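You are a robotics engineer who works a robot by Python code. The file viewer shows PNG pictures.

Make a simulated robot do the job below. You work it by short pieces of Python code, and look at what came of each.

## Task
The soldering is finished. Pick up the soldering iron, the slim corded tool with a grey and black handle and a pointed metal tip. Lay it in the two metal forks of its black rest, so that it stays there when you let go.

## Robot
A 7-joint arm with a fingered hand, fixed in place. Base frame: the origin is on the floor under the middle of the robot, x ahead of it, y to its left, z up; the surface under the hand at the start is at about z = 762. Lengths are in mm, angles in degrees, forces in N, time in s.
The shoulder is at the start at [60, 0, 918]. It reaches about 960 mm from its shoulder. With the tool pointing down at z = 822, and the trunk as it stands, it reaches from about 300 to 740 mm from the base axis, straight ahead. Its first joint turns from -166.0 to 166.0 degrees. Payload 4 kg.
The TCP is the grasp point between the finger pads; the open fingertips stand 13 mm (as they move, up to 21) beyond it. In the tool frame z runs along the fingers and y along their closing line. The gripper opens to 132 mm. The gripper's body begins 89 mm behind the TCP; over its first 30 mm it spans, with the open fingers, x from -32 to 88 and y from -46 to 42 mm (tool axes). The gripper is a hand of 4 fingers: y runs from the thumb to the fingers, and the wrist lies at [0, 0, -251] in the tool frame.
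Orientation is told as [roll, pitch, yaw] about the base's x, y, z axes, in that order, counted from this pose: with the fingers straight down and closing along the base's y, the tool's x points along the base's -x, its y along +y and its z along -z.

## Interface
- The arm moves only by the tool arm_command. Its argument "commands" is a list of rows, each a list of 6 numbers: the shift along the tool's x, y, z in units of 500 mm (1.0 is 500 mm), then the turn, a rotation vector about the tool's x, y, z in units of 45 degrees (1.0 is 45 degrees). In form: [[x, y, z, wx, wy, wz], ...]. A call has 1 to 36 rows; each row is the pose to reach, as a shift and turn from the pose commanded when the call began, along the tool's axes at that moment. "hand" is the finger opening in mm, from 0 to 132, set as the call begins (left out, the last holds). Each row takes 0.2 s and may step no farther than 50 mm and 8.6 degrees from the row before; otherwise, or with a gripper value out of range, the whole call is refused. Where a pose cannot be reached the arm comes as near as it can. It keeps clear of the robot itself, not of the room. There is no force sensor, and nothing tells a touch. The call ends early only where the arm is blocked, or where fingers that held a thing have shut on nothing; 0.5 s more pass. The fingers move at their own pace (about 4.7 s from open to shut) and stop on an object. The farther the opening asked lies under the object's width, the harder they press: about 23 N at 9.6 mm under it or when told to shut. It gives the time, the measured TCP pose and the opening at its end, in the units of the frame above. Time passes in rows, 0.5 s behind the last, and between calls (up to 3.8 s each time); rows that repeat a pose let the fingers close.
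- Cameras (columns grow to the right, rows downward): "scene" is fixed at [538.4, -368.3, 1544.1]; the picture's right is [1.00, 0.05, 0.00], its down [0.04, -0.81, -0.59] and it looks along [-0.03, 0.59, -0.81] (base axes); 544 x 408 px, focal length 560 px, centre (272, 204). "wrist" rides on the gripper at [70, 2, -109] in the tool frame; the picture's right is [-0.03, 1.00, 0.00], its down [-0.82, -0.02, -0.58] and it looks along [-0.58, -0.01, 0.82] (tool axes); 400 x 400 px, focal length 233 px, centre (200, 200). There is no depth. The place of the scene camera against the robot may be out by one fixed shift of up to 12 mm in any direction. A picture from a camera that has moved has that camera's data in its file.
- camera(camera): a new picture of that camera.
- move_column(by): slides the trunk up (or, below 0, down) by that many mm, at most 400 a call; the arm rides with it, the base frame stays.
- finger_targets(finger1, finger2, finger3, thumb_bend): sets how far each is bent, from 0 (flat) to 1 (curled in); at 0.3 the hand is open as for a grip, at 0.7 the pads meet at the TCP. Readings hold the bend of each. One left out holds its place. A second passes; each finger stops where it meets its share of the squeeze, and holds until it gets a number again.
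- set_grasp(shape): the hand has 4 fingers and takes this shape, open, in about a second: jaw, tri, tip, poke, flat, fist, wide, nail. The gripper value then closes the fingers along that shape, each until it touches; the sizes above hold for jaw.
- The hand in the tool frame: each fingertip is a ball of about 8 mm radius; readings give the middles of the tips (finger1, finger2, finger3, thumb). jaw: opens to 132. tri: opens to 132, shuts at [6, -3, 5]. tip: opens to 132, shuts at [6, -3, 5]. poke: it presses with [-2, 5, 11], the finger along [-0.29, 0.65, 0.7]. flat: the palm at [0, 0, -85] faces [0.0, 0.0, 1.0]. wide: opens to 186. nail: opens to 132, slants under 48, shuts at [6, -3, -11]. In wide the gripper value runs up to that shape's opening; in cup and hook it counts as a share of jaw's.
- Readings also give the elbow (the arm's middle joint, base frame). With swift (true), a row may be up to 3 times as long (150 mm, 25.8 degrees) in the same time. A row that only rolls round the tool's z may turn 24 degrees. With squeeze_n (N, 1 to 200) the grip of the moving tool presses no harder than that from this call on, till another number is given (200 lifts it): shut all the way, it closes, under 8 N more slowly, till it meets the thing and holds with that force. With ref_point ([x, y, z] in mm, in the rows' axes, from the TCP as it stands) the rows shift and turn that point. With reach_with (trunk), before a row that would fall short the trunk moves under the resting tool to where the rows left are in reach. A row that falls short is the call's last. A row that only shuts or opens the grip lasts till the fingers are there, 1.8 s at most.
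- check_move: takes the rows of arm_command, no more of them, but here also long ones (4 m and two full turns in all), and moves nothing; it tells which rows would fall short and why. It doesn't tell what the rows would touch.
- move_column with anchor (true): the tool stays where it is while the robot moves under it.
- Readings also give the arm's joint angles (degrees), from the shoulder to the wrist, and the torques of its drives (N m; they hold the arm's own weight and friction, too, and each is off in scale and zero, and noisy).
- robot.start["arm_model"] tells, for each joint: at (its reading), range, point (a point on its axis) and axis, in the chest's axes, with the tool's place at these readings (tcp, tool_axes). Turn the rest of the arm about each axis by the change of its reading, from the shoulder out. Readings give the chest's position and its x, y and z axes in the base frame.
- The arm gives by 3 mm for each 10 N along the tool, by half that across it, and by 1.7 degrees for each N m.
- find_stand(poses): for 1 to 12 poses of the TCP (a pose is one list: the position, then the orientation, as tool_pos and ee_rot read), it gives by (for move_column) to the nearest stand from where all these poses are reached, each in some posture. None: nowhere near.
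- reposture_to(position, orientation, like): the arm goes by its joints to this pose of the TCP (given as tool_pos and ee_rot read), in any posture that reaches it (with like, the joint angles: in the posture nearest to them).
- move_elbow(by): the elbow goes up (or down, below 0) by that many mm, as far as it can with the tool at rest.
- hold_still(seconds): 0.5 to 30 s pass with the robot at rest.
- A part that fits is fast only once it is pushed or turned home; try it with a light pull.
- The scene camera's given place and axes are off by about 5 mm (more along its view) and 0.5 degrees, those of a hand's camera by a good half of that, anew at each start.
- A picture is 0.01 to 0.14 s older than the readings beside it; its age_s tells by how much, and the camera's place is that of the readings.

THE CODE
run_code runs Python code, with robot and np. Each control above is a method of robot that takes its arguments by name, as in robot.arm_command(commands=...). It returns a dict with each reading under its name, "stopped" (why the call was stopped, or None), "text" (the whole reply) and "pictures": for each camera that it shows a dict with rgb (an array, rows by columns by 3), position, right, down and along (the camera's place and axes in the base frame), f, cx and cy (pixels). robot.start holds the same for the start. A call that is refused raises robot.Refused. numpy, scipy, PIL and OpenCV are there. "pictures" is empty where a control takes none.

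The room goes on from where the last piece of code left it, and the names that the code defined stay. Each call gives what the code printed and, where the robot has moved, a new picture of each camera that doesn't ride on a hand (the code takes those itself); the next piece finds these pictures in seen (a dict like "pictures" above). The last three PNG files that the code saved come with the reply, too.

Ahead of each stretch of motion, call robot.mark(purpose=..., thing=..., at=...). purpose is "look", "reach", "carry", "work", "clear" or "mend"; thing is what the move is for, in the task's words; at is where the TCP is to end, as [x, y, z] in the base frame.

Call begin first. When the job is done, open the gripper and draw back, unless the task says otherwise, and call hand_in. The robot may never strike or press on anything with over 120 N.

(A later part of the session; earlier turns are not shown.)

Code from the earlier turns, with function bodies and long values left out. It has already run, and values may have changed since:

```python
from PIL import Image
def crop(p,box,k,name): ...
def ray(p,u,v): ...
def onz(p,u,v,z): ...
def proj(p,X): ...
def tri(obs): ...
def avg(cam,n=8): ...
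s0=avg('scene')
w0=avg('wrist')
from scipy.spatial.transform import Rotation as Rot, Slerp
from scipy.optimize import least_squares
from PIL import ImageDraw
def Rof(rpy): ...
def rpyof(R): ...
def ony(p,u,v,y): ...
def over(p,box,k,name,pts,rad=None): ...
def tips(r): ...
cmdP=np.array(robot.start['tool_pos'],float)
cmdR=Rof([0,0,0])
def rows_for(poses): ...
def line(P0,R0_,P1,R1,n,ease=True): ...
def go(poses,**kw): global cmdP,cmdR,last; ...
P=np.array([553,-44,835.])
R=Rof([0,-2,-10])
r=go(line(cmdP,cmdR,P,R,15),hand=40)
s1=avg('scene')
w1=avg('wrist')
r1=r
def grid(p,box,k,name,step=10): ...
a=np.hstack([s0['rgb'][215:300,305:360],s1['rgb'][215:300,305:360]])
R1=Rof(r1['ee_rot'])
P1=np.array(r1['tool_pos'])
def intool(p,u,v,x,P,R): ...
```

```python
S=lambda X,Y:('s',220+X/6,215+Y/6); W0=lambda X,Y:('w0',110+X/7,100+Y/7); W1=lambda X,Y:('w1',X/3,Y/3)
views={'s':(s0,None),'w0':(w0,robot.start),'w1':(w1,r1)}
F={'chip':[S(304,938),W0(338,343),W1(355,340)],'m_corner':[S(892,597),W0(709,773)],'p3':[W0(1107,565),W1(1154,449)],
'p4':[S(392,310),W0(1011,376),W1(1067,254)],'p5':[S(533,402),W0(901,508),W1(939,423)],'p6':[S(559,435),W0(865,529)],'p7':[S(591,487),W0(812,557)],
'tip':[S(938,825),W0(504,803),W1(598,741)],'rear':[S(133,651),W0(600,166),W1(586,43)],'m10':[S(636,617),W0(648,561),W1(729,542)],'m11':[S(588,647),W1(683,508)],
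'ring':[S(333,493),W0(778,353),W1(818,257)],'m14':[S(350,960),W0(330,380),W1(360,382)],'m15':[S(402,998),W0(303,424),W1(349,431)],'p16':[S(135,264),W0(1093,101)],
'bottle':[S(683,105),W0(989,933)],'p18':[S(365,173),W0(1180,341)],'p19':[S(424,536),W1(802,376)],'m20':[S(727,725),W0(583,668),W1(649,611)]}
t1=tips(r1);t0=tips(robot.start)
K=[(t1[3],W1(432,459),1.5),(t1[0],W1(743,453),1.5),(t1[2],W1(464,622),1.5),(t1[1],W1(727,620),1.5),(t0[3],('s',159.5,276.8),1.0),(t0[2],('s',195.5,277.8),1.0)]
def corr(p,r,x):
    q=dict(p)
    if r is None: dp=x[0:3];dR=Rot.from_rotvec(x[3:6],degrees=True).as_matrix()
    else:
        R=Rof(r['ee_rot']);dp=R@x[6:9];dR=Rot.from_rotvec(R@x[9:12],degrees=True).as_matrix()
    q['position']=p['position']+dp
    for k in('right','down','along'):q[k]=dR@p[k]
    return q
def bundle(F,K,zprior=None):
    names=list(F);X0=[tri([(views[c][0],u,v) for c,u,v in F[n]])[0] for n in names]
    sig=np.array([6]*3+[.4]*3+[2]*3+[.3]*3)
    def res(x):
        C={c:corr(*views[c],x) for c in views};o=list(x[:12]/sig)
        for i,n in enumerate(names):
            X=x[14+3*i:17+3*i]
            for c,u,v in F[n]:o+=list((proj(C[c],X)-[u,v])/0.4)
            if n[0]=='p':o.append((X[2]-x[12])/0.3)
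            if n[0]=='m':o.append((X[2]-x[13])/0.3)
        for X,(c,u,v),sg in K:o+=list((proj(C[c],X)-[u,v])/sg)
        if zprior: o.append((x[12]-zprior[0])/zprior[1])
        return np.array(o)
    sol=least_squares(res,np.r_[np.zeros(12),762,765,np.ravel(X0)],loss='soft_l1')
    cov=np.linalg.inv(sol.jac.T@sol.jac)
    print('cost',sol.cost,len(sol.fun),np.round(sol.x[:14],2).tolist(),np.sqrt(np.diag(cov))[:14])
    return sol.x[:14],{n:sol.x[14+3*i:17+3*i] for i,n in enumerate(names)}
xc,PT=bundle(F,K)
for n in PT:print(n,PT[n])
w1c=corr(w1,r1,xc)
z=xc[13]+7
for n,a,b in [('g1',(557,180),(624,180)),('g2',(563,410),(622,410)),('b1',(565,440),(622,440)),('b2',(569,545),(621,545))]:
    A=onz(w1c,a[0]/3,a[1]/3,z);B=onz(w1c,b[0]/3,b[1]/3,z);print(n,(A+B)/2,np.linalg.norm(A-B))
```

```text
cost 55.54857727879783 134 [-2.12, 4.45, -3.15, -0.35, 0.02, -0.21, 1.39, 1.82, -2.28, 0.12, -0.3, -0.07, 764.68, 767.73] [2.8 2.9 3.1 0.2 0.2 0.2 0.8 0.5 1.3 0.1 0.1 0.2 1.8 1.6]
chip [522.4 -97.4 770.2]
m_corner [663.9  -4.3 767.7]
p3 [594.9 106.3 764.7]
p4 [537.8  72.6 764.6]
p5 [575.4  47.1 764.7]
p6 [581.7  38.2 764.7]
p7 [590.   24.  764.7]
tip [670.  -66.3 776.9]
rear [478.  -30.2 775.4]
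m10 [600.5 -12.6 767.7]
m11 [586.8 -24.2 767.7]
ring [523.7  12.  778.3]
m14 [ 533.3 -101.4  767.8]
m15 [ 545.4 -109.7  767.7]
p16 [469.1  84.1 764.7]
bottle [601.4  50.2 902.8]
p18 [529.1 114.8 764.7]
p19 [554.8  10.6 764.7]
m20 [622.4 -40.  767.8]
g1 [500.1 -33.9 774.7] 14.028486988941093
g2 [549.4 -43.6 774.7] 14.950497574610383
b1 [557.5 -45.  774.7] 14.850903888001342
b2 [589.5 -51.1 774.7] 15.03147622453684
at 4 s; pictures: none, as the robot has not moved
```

```python
P=np.array([554.5,-44.5,778.5]);R=Rof([0,-2,-10.7])
robot.mark(purpose='reach',thing='soldering iron',at=P.tolist())
r=go(line(cmdP,cmdR,P,R,7),hand=30)
s2=avg('scene');w2=avg('wrist');r2=r
crop(w2,(0,0,400,400),3,'a.png')
print([robot.camera(camera='wrist').get('joint torques') for i in range(3)])
```

```text
time: 5.3
tool_pos: [553.9, -44.9, 779.6]
ee_rot: [0.1, -2.1, -10.9]
opening: 30.2
shape: jaw
bend: [0.61, 0.61, 0.61, 0.61]
fingertips: [[17.5, 22.8, 5.5], [-17.9, 22.9, 5.0], [-18.1, -23.3, 4.2], [18.2, -23.3, 4.9]]
joint angles: [3.4, 29.5, -2.2, 101.9, 1.3, 46.6, -85.4]
joint torques: [0.65, -14.86, 0.01, -5.28, -0.07, -0.09, -0.06]
elbow: [275.0, -14.1, 1221.5]
joints allow a turn about the tool's z of: [310.0, -140.0]
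trunk travel left (down, up): [-363.0, 227.0]
chest position: [0.6, 0.4, 918.1]
chest axes: [[1.0, -0.0002, 0.0], [0.0002, 1.0, 0.0], [0.0, 0.0, 1.0]]
stopped None
[None, None, None]
at 5 s; pictures: scene, a.png
```

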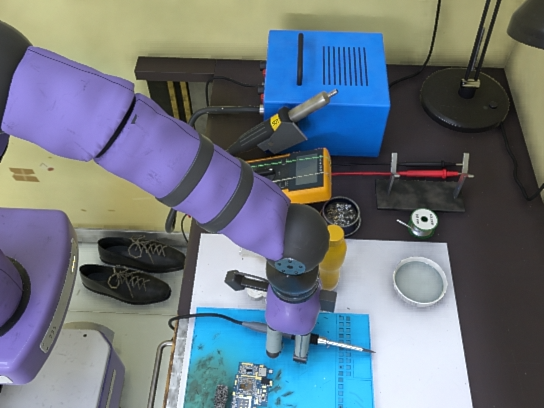

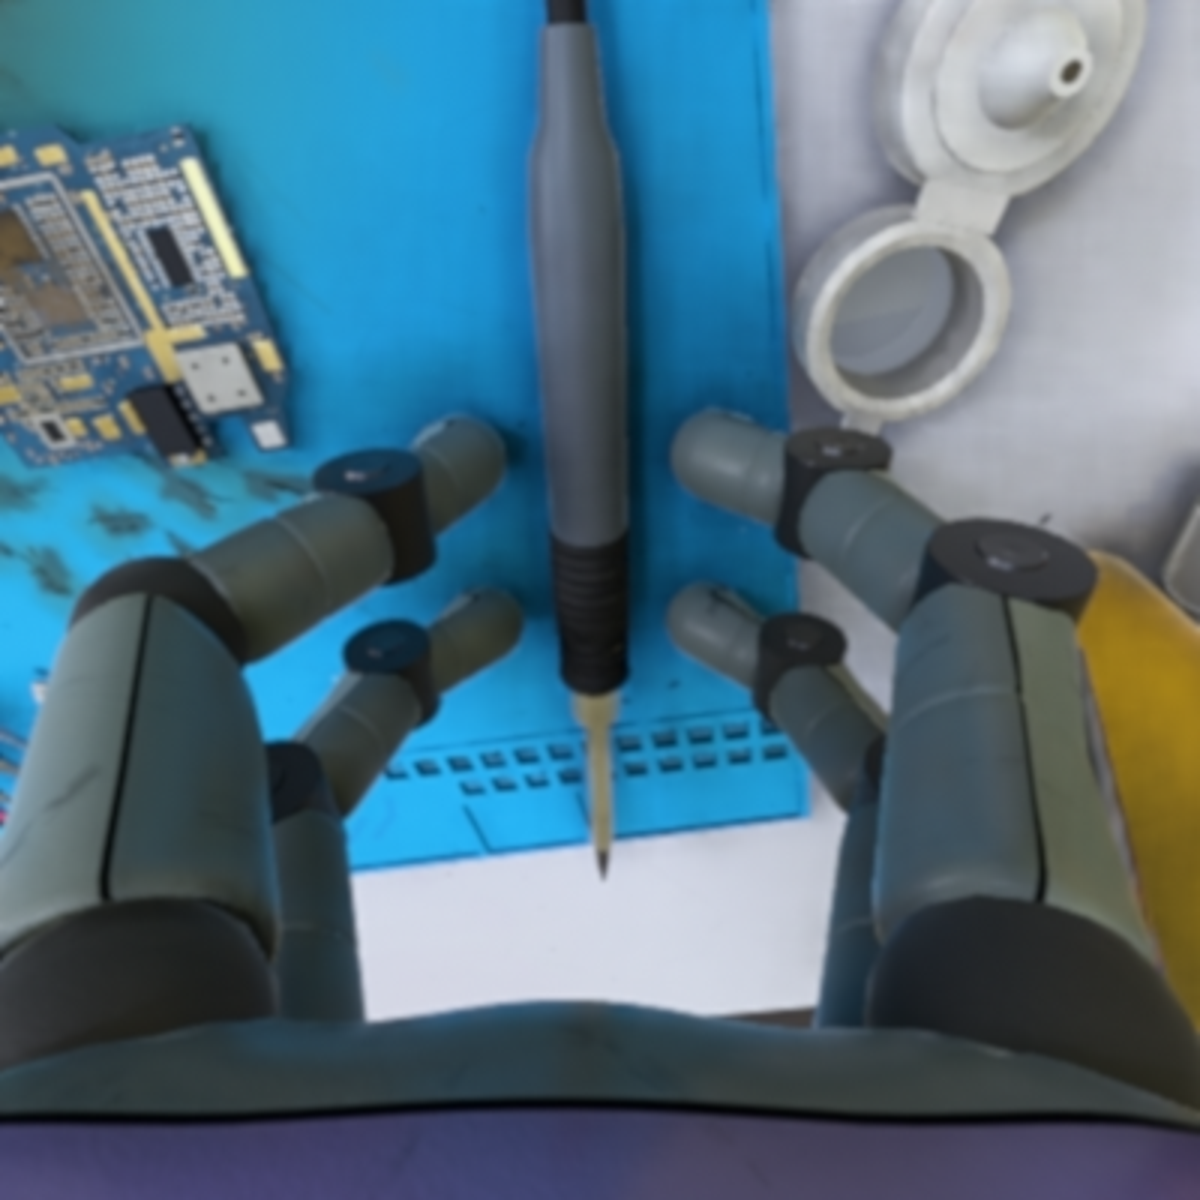

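```python
views['w2']=(w2,r2);W2=lambda X,Y:('w2',X/3,Y/3)
F['chip'].append(W2(268,433));F['tip'].append(W2(603,882));F['rear'].append(W2(568,23));F['m_corner'].append(W2(808,816));F['m11'].append(W2(673,685));F['p5'].append(W2(1046,519));F['m20'].append(W2(665,739))
F['nozzle']=[W1(909,81),W2(1072,70)]
F['y1']=[W1(360,277),W2(266,354)];F['y2']=[W1(222,126),W2(50,155)];F['k1']=[W1(298,201),W2(170,256)]
xc,PT=bundle(F,K)
for n in ('tip','rear','bottle'):print(n,PT[n])
xc2,PT2=bundle(F,K[4:])
for n in ('tip','rear','bottle'):print(n,PT2[n])
print(tips(r2))
over(corr(w2,r2,xc),(120,110,280,250),7,'a.png',tips(r2),8)
```

```text
cost 143.76843227375025 164 [0.08, 4.34, 1.9, -0.58, 0.02, 0.06, 1.02, 2.05, -2.31, 0.39, -0.16, -0.46, 761.11, 765.21] [2.7 3.1 3.1 0.2 0.2 0.3 0.8 0.5 1.3 0.1 0.1 0.2 1.7 1.5]
tip [672.  -66.2 773.5]
rear [477.9 -31.1 773.3]
bottle [602.1  51.4 900.4]
cost 140.8615865071836 156 [-0.91, 2.39, -0.42, -0.19, -0.15, 0.2, 1.78, 6.27, -1.52, 0.43, -0.27, -0.51, 760.25, 764.04] [3.2 2.9 3.2 0.3 0.3 0.3 1.6 2.2 2.5 0.1 0.1 0.3 2.8 2.7]
tip [672.8 -62.  772.8]
rear [478.2 -27.  771.4]
bottle [602.2  55.6 899.4]
[[541.2 -19.2 773.5]
 [576.  -25.8 775.3]
 [567.4 -71.2 776. ]
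 [531.8 -64.4 774. ]]
at 5 s; pictures: a.png
```

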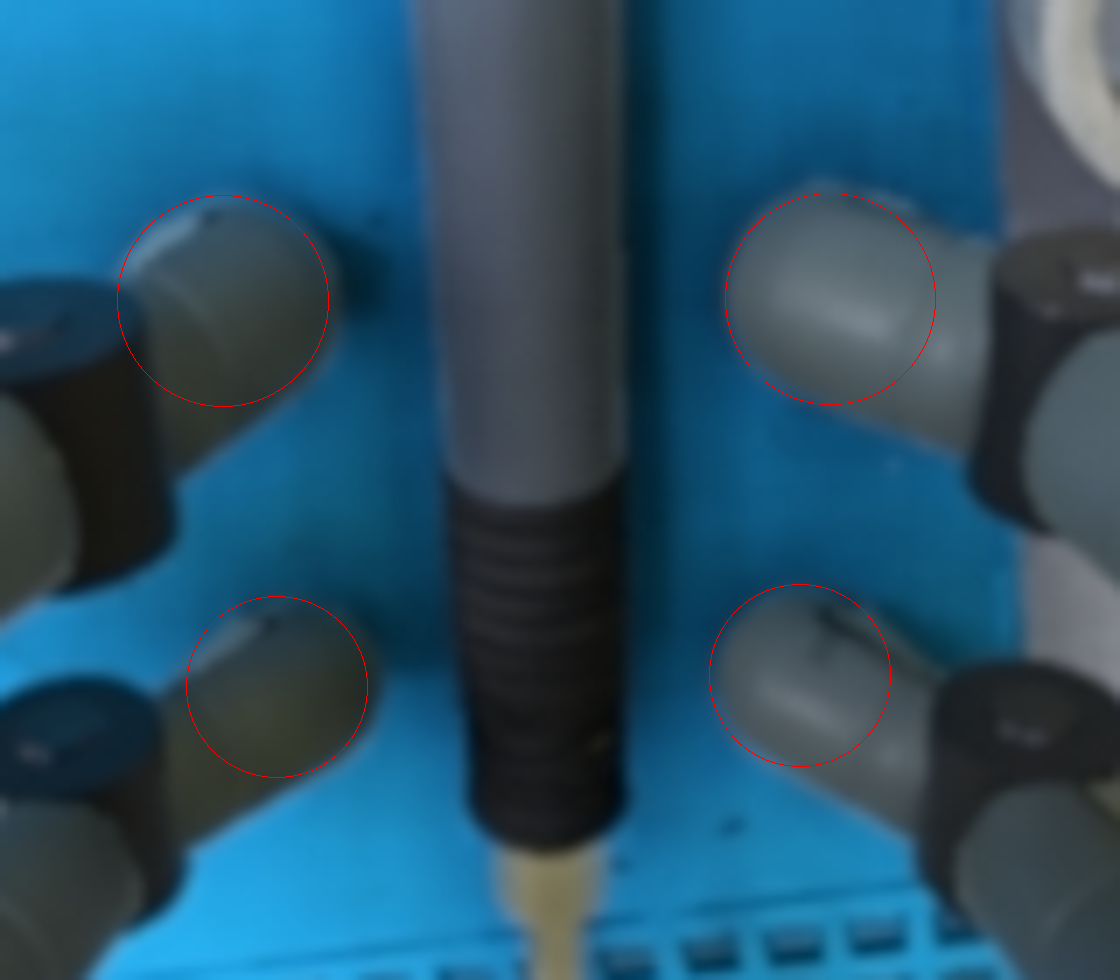

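```python
P=np.array([554.5,-44.5,776.0]);R=Rof([0,-1.5,-10.7])
robot.mark(purpose='reach',thing='soldering iron',at=P.tolist())
r=go([(P,R)]*5,hand=0,squeeze_n=18)
s3=avg('scene');w3=avg('wrist');r3=r
crop(w3,(0,0,400,400),3,'a.png');print(tips(r))
```

```text
time: 6.8
tool_pos: [554.9, -42.6, 780.4]
ee_rot: [0.3, -1.4, -11.0]
opening: 16.6
shape: jaw
bend: [0.62, 0.66, 0.65, 0.65]
fingertips: [[16.9, 20.2, 5.0], [-18.2, 14.6, 6.3], [-18.4, -16.2, 4.7], [18.1, -14.6, 4.6]]
joint angles: [3.6, 29.9, -1.9, 101.1, 1.6, 47.5, -85.5]
joint torques: [2.31, -13.49, -1.44, -3.33, -0.73, -0.28, -0.11]
elbow: [275.4, -14.0, 1220.0]
joints allow a turn about the tool's z of: [310.0, -140.0]
trunk travel left (down, up): [-363.0, 227.0]
chest position: [0.5, 0.6, 918.1]
chest axes: [[1.0, -0.0002, 0.0002], [0.0002, 1.0, -0.0002], [-0.0002, 0.0002, 1.0]]
stopped None
[[542.3 -19.5 775.1]
 [575.7 -31.7 774.6]
 [570.  -62.  776.1]
 [534.5 -53.5 775.3]]
at 7 s; pictures: scene, a.png
```

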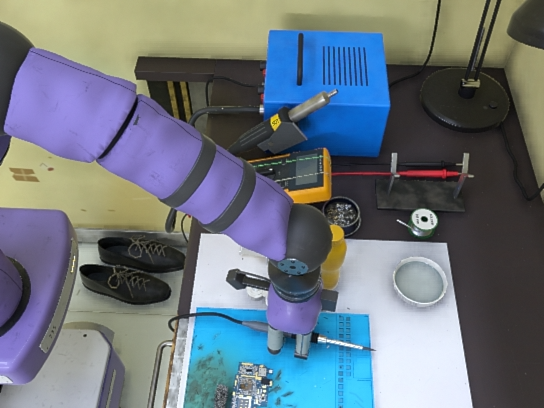

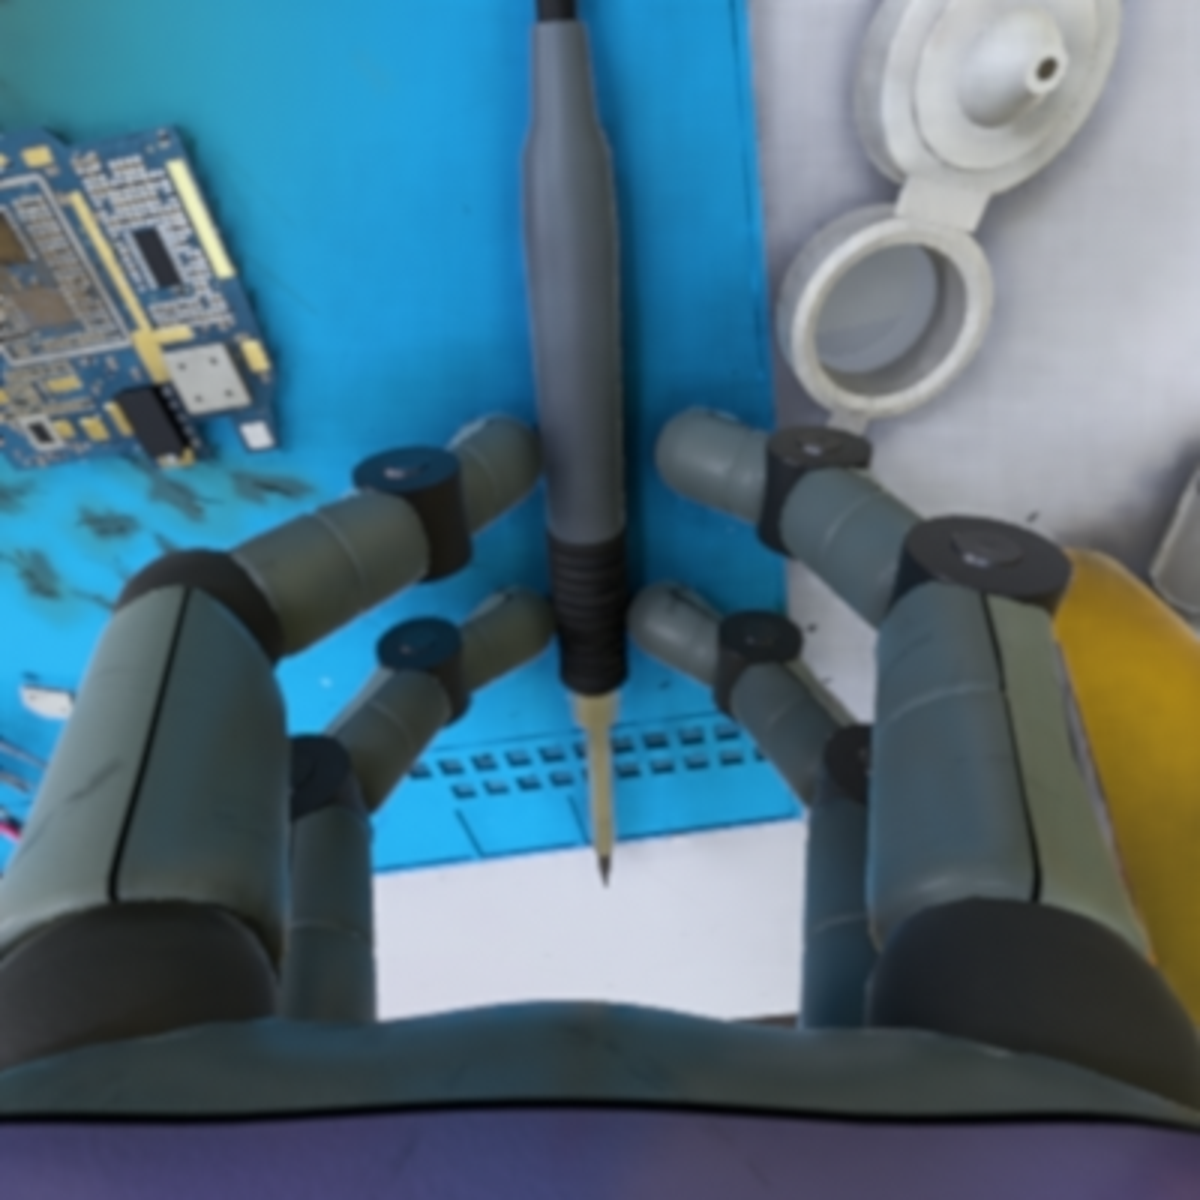

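```python
robot.mark(purpose='reach',thing='soldering iron',at=[554.5,-44,780])
r=go([(np.array([554.5,-44.2,779.0]),R),(np.array([554.5,-44,780.0]),R)])
w3=avg('wrist');r3=r
crop(w3,(0,0,400,400),3,'a.png');print(tips(r))
```

```text
time: 8.1
tool_pos: [554.8, -42.4, 779.9]
ee_rot: [0.0, -1.6, -10.7]
opening: 14.9
shape: jaw
bend: [0.68, 0.66, 0.65, 0.64]
fingertips: [[17.0, 11.5, 6.3], [-18.2, 14.6, 6.3], [-18.4, -16.2, 4.7], [18.3, -17.3, 5.1]]
joint angles: [3.4, 29.7, -2.1, 101.4, 1.3, 47.5, -85.2]
joint torques: [-0.36, -17.67, -0.36, -5.81, -0.19, -0.1, 0.05]
elbow: [275.5, -16.0, 1222.4]
joints allow a turn about the tool's z of: [310.0, -140.0]
trunk travel left (down, up): [-363.0, 227.0]
chest position: [0.8, 0.4, 918.0]
chest axes: [[1.0, -0.0002, -0.0002], [0.0002, 1.0, 0.0], [0.0002, 0.0, 1.0]]
stopped None
[[540.4 -28.  773.1]
 [575.6 -31.5 774.1]
 [570.  -61.8 775.7]
 [533.8 -56.  774.3]]
at 8 s; pictures: scene, a.png
```

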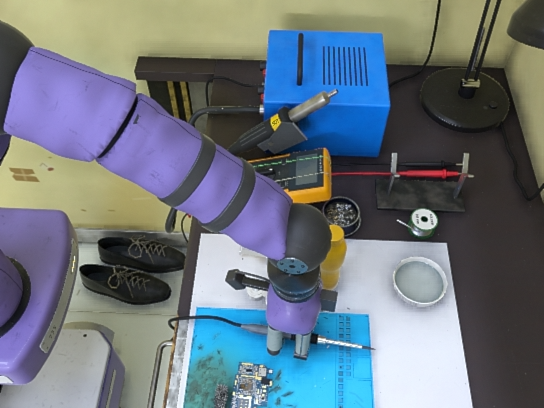

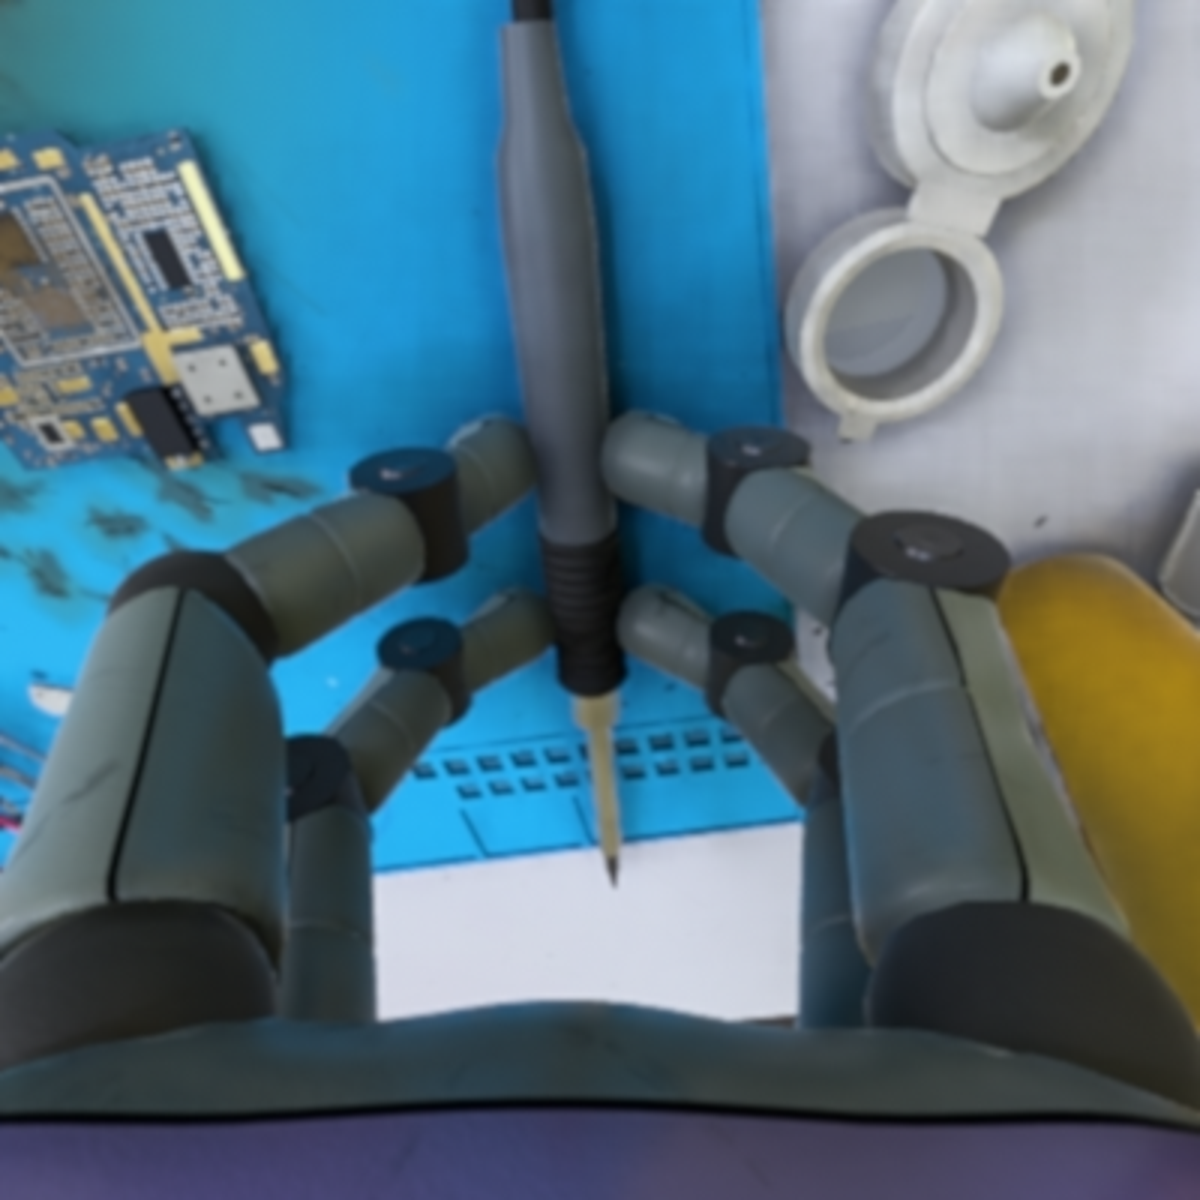

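```python
robot.mark(purpose='carry',thing='soldering iron',at=[550,-44,820])
r=go(line(cmdP,cmdR,[550,-44,820],R,6))
w4=avg('wrist');s4=avg('scene');r4=r
crop(w4,(0,0,400,400),3,'a.png');crop(s4,(140,220,400,400),4,'b.png')
```

```text
time: 10.0
tool_pos: [551.0, -43.0, 819.4]
ee_rot: [0.0, -1.7, -10.8]
opening: 14.3
shape: jaw
bend: [0.7, 0.68, 0.67, 0.65]
fingertips: [[17.7, 8.6, 5.2], [-17.5, 11.7, 4.4], [-17.9, -13.6, 4.1], [18.3, -15.1, 3.9]]
joint angles: [3.4, 25.9, -2.0, 99.9, 0.9, 52.6, -85.0]
joint torques: [-0.93, -16.95, 0.29, -6.33, -0.04, 0.07, 0.01]
elbow: [255.6, -14.9, 1233.6]
joints allow a turn about the tool's z of: [310.0, -140.0]
trunk travel left (down, up): [-363.0, 227.0]
chest position: [0.7, 0.4, 918.1]
chest axes: [[1.0, -0.0002, -0.0001], [0.0002, 1.0, 0.0], [0.0001, 0.0, 1.0]]
stopped None
at 11 s; pictures: scene, a.png, b.png
```

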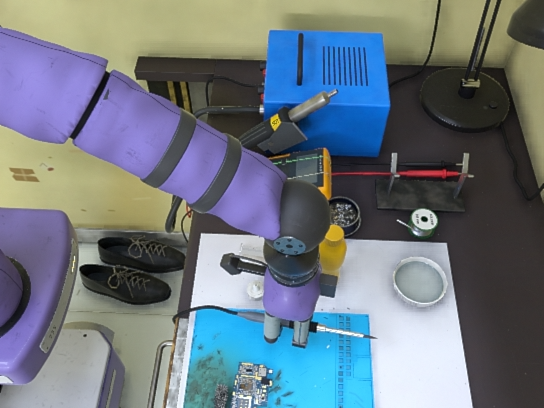

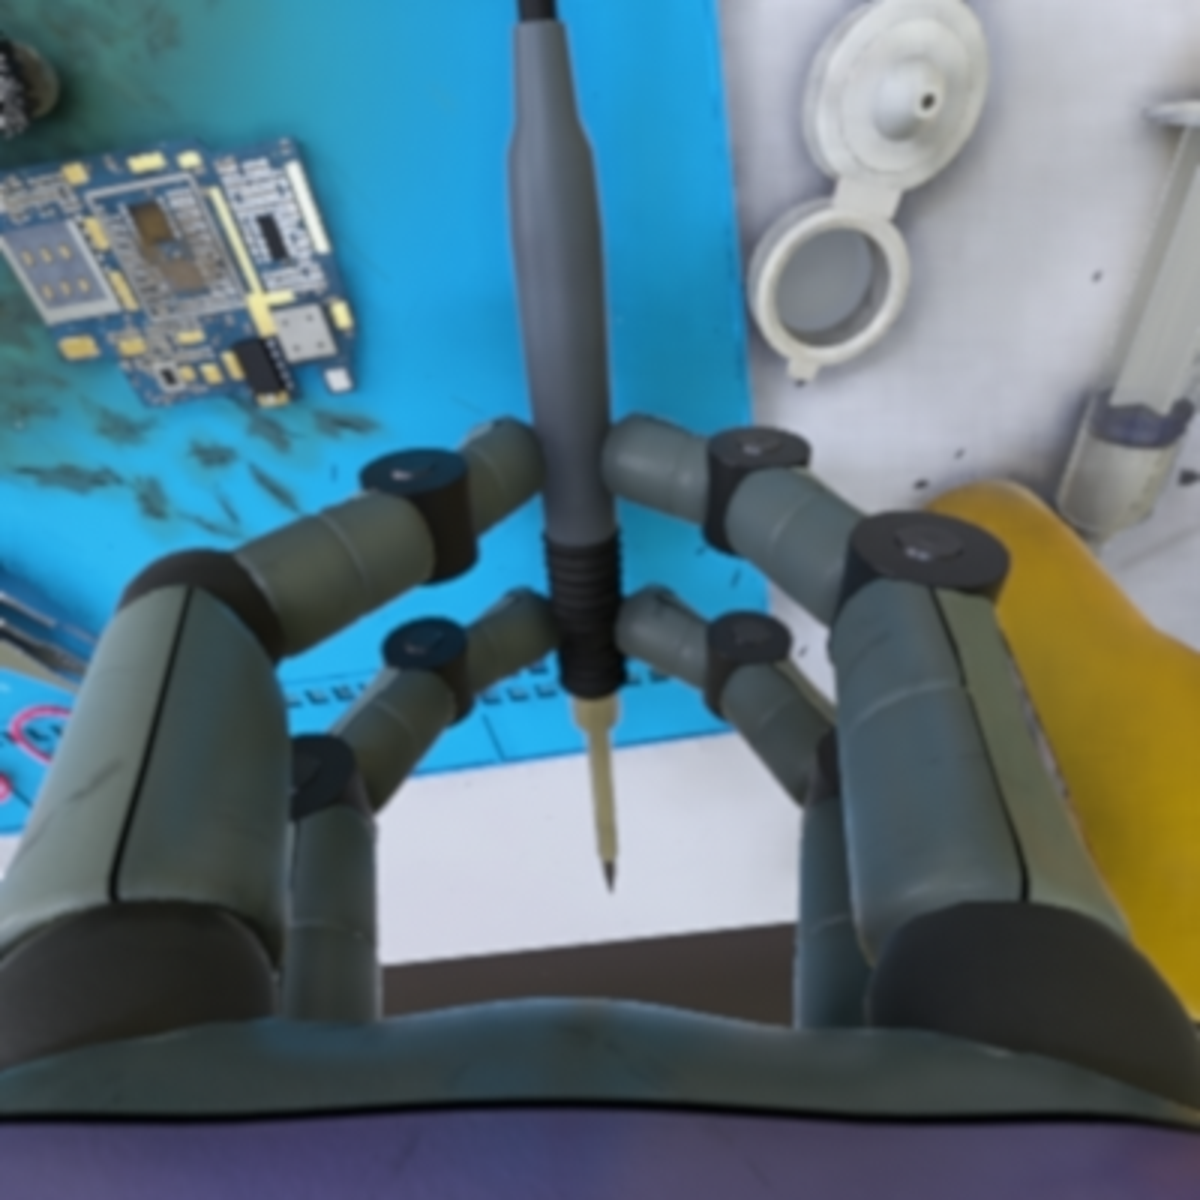

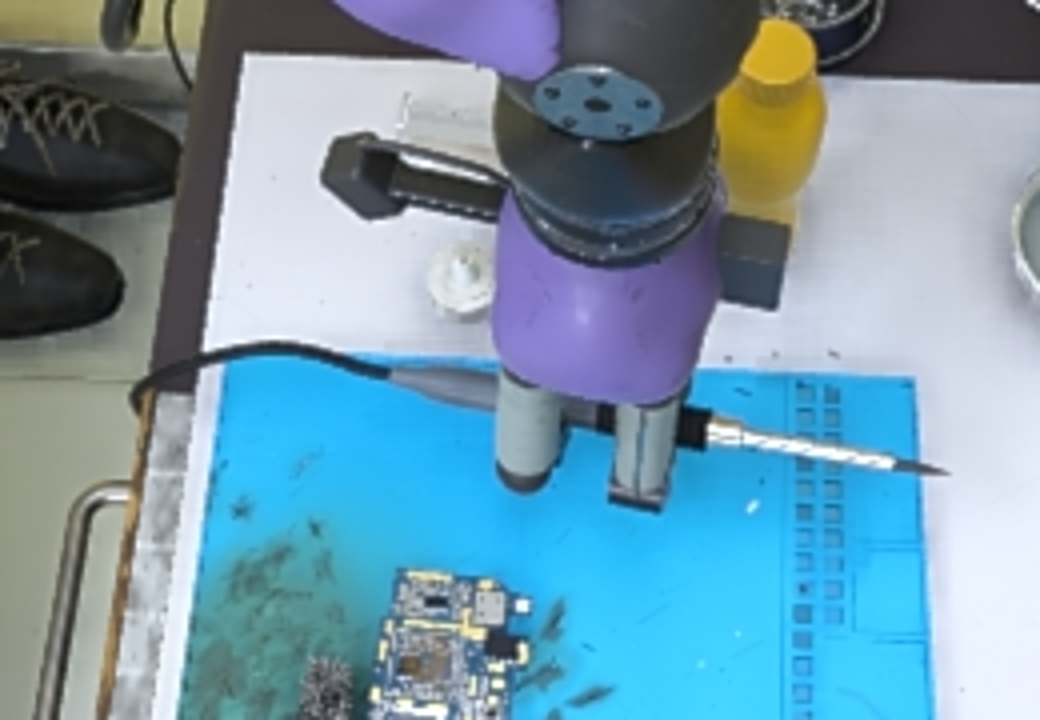

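```python
robot.mark(purpose='carry',thing='soldering iron',at=[550,-44,970])
r=robot.move_column(by=150);print(r['text'])
cmdP=cmdP+np.array([0,0,150.])
w5=avg('wrist');s5=avg('scene');r5=r
crop(w5,(0,0,400,400),3,'a.png');crop(s5,(100,150,420,408),4,'b.png')
```

```text
time: 13.0
tool_pos: [551.2, -44.0, 969.6]
ee_rot: [0.0, -1.7, -10.8]
opening: 14.3
shape: jaw
bend: [0.7, 0.68, 0.67, 0.65]
fingertips: [[17.7, 8.6, 5.2], [-17.5, 11.7, 4.4], [-17.9, -13.6, 4.1], [18.3, -15.1, 3.9]]
joint angles: [2.5, 26.1, -3.2, 99.8, 1.6, 52.5, -85.5]
joint torques: [-0.04, -17.08, -0.09, -6.43, -0.06, 0.1, -0.02]
elbow: [259.0, -11.0, 1383.9]
trunk travel left (down, up): [-513.0, 77.0]
chest position: [0.4, 0.2, 1068.8]
chest axes: [[1.0, -0.0002, -0.0002], [0.0002, 1.0, 0.0], [0.0002, 0.0, 1.0]]
at 13 s; pictures: scene, a.png, b.png
```

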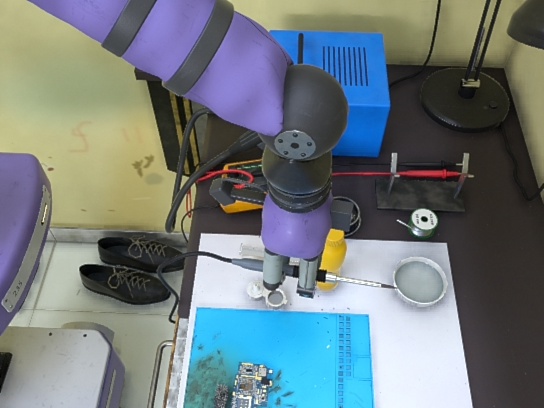

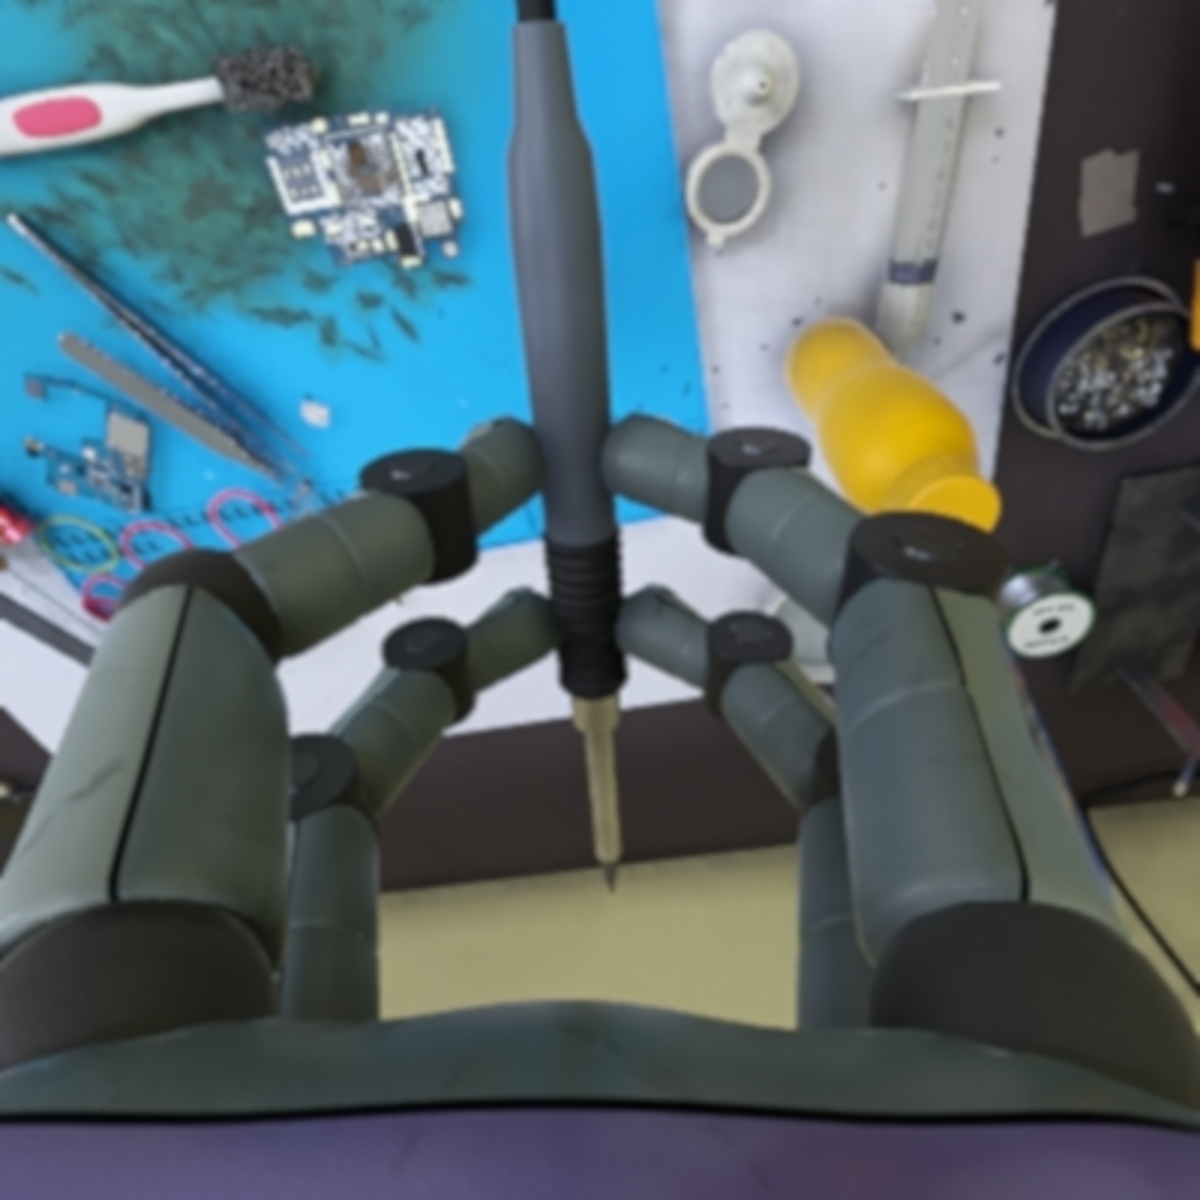

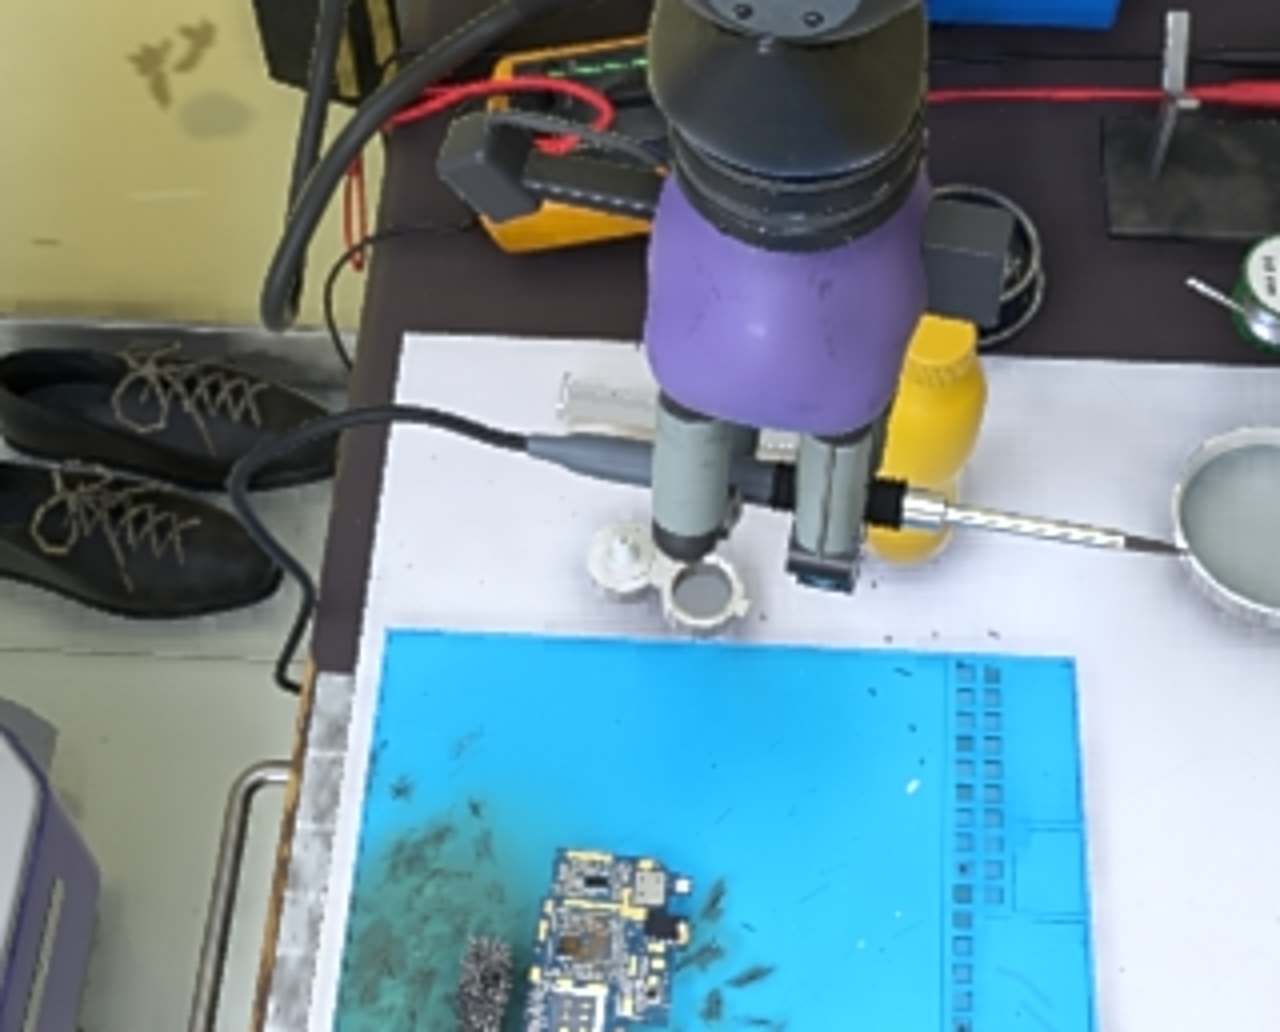

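```python
views['w5']=(w5,r5);W5=lambda X,Y:('w5',X/3,Y/3)
for n,a in dict(chip=(450,247),p3=(958,318),p4=(882,187),p5=(825,300),p6=(797,315),p18=(998,133),m10=(686,389),m11=(665,368),p19=(721,251),nozzle=(760,88)).items():F[n].append(W5(*a))
F.pop('ring')
F['spool']=[W5(1049,625),('s',424.3,219),('w0',851/3,746/3)]
F['f_near']=[W5(1181,790),('s',471,176)]
# points that ride with the tool: (reading, cam, u, v)
T={'tip':[(r5,'w5',611/3,896/3),(r5,'s',100+1187/4,150+551/4),(r4,'s',140+952/4,220+472/4)],
   'rear':[(r5,'w5',539/3,22/3),(r5,'s',100+527/4,150+443/4),(r4,'s',140+390/4,220+375/4)]}
def projd(p,X,k1,fs):
    d=np.array(X,float)-p['position']; z=d@p['along'];a=np.array([d@p['right'],d@p['down']])/z
    return np.array([p['cx'],p['cy']])+p['f']*(1+fs)*a*(1+k1*(a@a))
def bundle2():
    names=list(F);X0=[tri([(views[c][0],u,v) for c,u,v in F[n]])[0] for n in names]
    wv=[c for c in views if c!='s'];nw=len(wv)
    sig=np.r_[[6]*3+[.4]*3+[2]*3+[.3]*3,[.03,.005,.03,.005],np.tile([.4]*3+[.1]*3,nw)];n0=len(sig)
    def cams(x):
        C={c:corr(*views[c],x) for c in views}
        for i,c in enumerate(wv):C[c]=corr(C[c],None,x[16+6*i:22+6*i])
        return C
    def res(x):
        C=cams(x);o=list(x[:n0]/sig)
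        pr=lambda c,X:projd(C[c],X,*(x[12:14] if c=='s' else x[14:16]))
        for i,n in enumerate(names):
            X=x[n0+8+3*i:n0+11+3*i]
            for c,u,v in F[n]:o+=list((pr(c,X)-[u,v])/0.4)
            if n[0]=='p':o.append((X[2]-x[n0])/0.3)
            if n[0]=='m':o.append((X[2]-x[n0+1])/0.3)
        for X,(c,u,v),sg in K:o+=list((pr(c,X)-[u,v])/sg)
        for j,n in enumerate(T):
            for r,c,u,v in T[n]:o+=list((pr(c,np.array(r['tool_pos'])+Rof(r['ee_rot'])@x[n0+2+3*j:n0+5+3*j])-[u,v])/0.6)
        o.append((x[n0+1]-766.7)/0.7)
        return np.array(o)
    sol=least_squares(res,np.r_[np.zeros(n0),762,765,-120,0,6,78,0,6,np.ravel(X0)],loss='soft_l1',max_nfev=40)
    x=sol.x
    print('cost',sol.cost,len(sol.fun),np.round(x[:16],3).tolist(),x[n0:n0+8])
    return x,cams(x),x[n0+2:n0+8].reshape(2,3),{n:x[n0+8+3*i:n0+11+3*i] for i,n in enumerate(names)}
xb,C,IR,PT=bundle2()
for n in ('tip','rear','bottle','spool','f_near'):print(n,PT[n])
def und(u,v,c='s'):
    p=views[c][0];k1,fs=(xb[12:14] if c=='s' else xb[14:16]);a0=np.array([u-p['cx'],v-p['cy']])/p['f']/(1+fs);a=a0
    for i in range(10):a=a0/(1+k1*(a@a))
    return a*p['f']+[p['cx'],p['cy']]
for a in [(375.4,179.4),(377.5,207.5),(465,210),(461,182)]: print(a,onz(C['s'],*und(*a),767))
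print(onz(C['s'],*und(378,157),763))
```

```text
cost 167.43744167062454 229 [-1.028, 3.192, -0.216, -0.383, 0.044, -0.127, 0.896, 2.066, -3.331, 0.152, -0.141, -0.078, -0.005, 0.001, 0.0, 0.001] [ 763.8  766.7 -116.8    2.7    4.5   78.5   -3.6    5.7]
tip [670.9 -66.3 775.6]
rear [478.1 -30.2 774.4]
bottle [601.8  50.4 902.6]
spool [761.5 158.8 787. ]
f_near [824.2 198.7 854. ]
(375.4, 179.4) [690.8 253.4 767. ]
(377.5, 207.5) [690.6 192.8 767. ]
(465, 210) [838.2 194.1 767. ]
(461, 182) [840.5 254.3 767. ]
[699.6 308.9 763. ]
at 13 s; pictures: none, as the robot has not moved
```

```python
from scipy.interpolate import CubicSpline
def place_pose(Xrear,s,roll,up,yaw):
    d=IR[0]-IR[1];d/=np.linalg.norm(d)
    x=-d;z=np.array([0,0,1.]);z-=x*(x@z);z/=np.linalg.norm(z);A=np.c_[x,np.cross(z,x),z]
    R=Rof([roll,-up,yaw])@A.T
    return np.array(Xrear,float)-R@(IR[1]+d*s),R
Pa,Ra=place_pose([709,223.5,878],38,30,2,0.3)
print(Pa,rpyof(Ra))
W=np.array([cmdP,[558,70,970],[600,170,958],[680,212,925],Pa])
tt=np.r_[0,np.cumsum(np.linalg.norm(np.diff(W,axis=0),axis=1))];cs=CubicSpline(tt/tt[-1],W,bc_type='natural')
sl=Slerp([0,1],Rot.from_matrix([cmdR,Ra]));n=24;path=[]
for i in range(1,n+1):
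    t=i/n;t=.35*t+.65*(3*t*t-2*t**3);q=min(1,t/.85)
    path.append((cs(t),sl(min(1,3*q*q-2*q**3)).as_matrix()))
for P,R in path[1::2]:
    w=P-251*R[:,2];print(P,w,round(np.linalg.norm(w-[60.4,0,1068.8])),proj(s0,w),round(50*560/((w-s0['position'])@s0['along'])),P+R@IR[0])
print(robot.check_move(commands=rows_for(path+[place_pose([710.5,223.5,831],38,30,1.5,0.3)]))['text'])
```

```text
[749.4 222.  884.4] [30.  -0.8 -1.1]
[550.3 -27.4 970.3] [ 543.8  -27.1 1221.2] 508 [298.1 100.5] 61 [665.7 -46.3 968.8]
[551.1  -1.8 970.6] [ 544.2   -6.3 1221.4] 507 [299.1  83.1] 59 [666.6 -19.9 968.9]
[553.1  31.2 970.7] [ 545.5   15.7 1221.1] 509 [301.   66.3] 58 [668.9  14.8 968.6]
[558.  70. 970.] [ 549.5   36.5 1218.6] 513 [305.9  53.1] 56 [674.1  56.5 967.6]
[568.2 112.3 967.8] [ 559.2   55.8 1212.2] 522 [316.3  45.5] 54 [684.7 102.7 965.2]
[586.4 152.4 962.5] [ 577.9   71.3 1199.9] 539 [335.   46.1] 52 [703.2 146.8 960. ]
[614.9 183.2 952.7] [ 607.4   80.6 1181.7] 564 [363.1  56. ] 50 [731.8 181.4 950.8]
[650.2 202.5 938.8] [ 644.    84.8 1160.4] 597 [396.   71.1] 49 [767.1 203.4 937.5]
[684.7 213.1 922.6] [ 679.2   88.3 1140.3] 629 [425.8  84.9] 47 [801.6 215.3 921.6]
[713.4 218.2 906.6] [ 707.9   92.7 1123.9] 656 [448.8  94.5] 46 [830.3 220.5 905.7]
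[735.3 220.7 893.3] [ 729.8   95.2 1110.6] 677 [465.4 102.6] 45 [852.2 223.  892.3]
[749.4 222.  884.4] [ 744.    96.5 1101.7] 691 [475.8 108. ] 45 [866.3 224.3 883.5]
every row is in reach
fingertips at the last pose, as now bent (base frame): [[734.0, 233.0, 837.0], [770.0, 234.0, 840.0], [769.0, 212.0, 827.0], [733.0, 212.0, 826.0]]
at 13 s; pictures: scene
```

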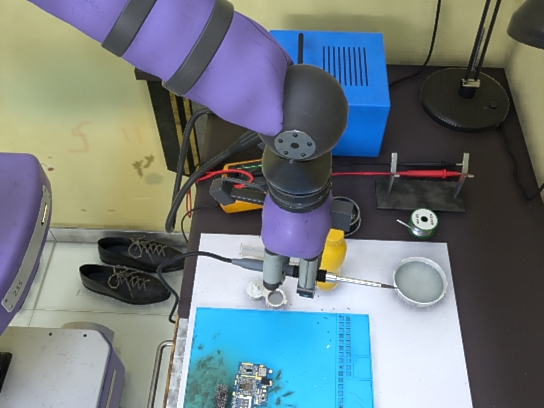

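```python
robot.mark(purpose='carry',thing='soldering iron',at=path[15][0].round().tolist())
r=go(path[:16])
w6=avg('wrist');s6=avg('scene');r6=r
crop(w6,(0,0,400,400),3,'a.png');crop(s6,(150,60,510,340),3,'b.png')
```

```text
time: 16.8
tool_pos: [650.9, 203.0, 936.8]
ee_rot: [28.0, -0.7, -1.8]
opening: 14.2
shape: jaw
bend: [0.7, 0.68, 0.67, 0.65]
fingertips: [[17.7, 8.6, 5.2], [-18.4, 11.5, 4.7], [-17.9, -13.6, 4.1], [18.3, -15.1, 3.9]]
joint angles: [0.6, 46.1, 15.2, 76.5, 20.4, 53.8, -90.5]
joint torques: [0.55, -22.28, 2.32, -6.53, 0.6, -0.05, -0.03]
elbow: [353.2, 7.7, 1294.7]
joints allow a turn about the tool's z of: [280.0, -130.0]
trunk travel left (down, up): [-513.0, 77.0]
chest position: [0.4, 0.2, 1068.9]
chest axes: [[1.0, -0.0002, -0.0002], [0.0002, 1.0, 0.0], [0.0002, 0.0, 1.0]]
stopped None
at 18 s; pictures: scene, a.png, b.png
```

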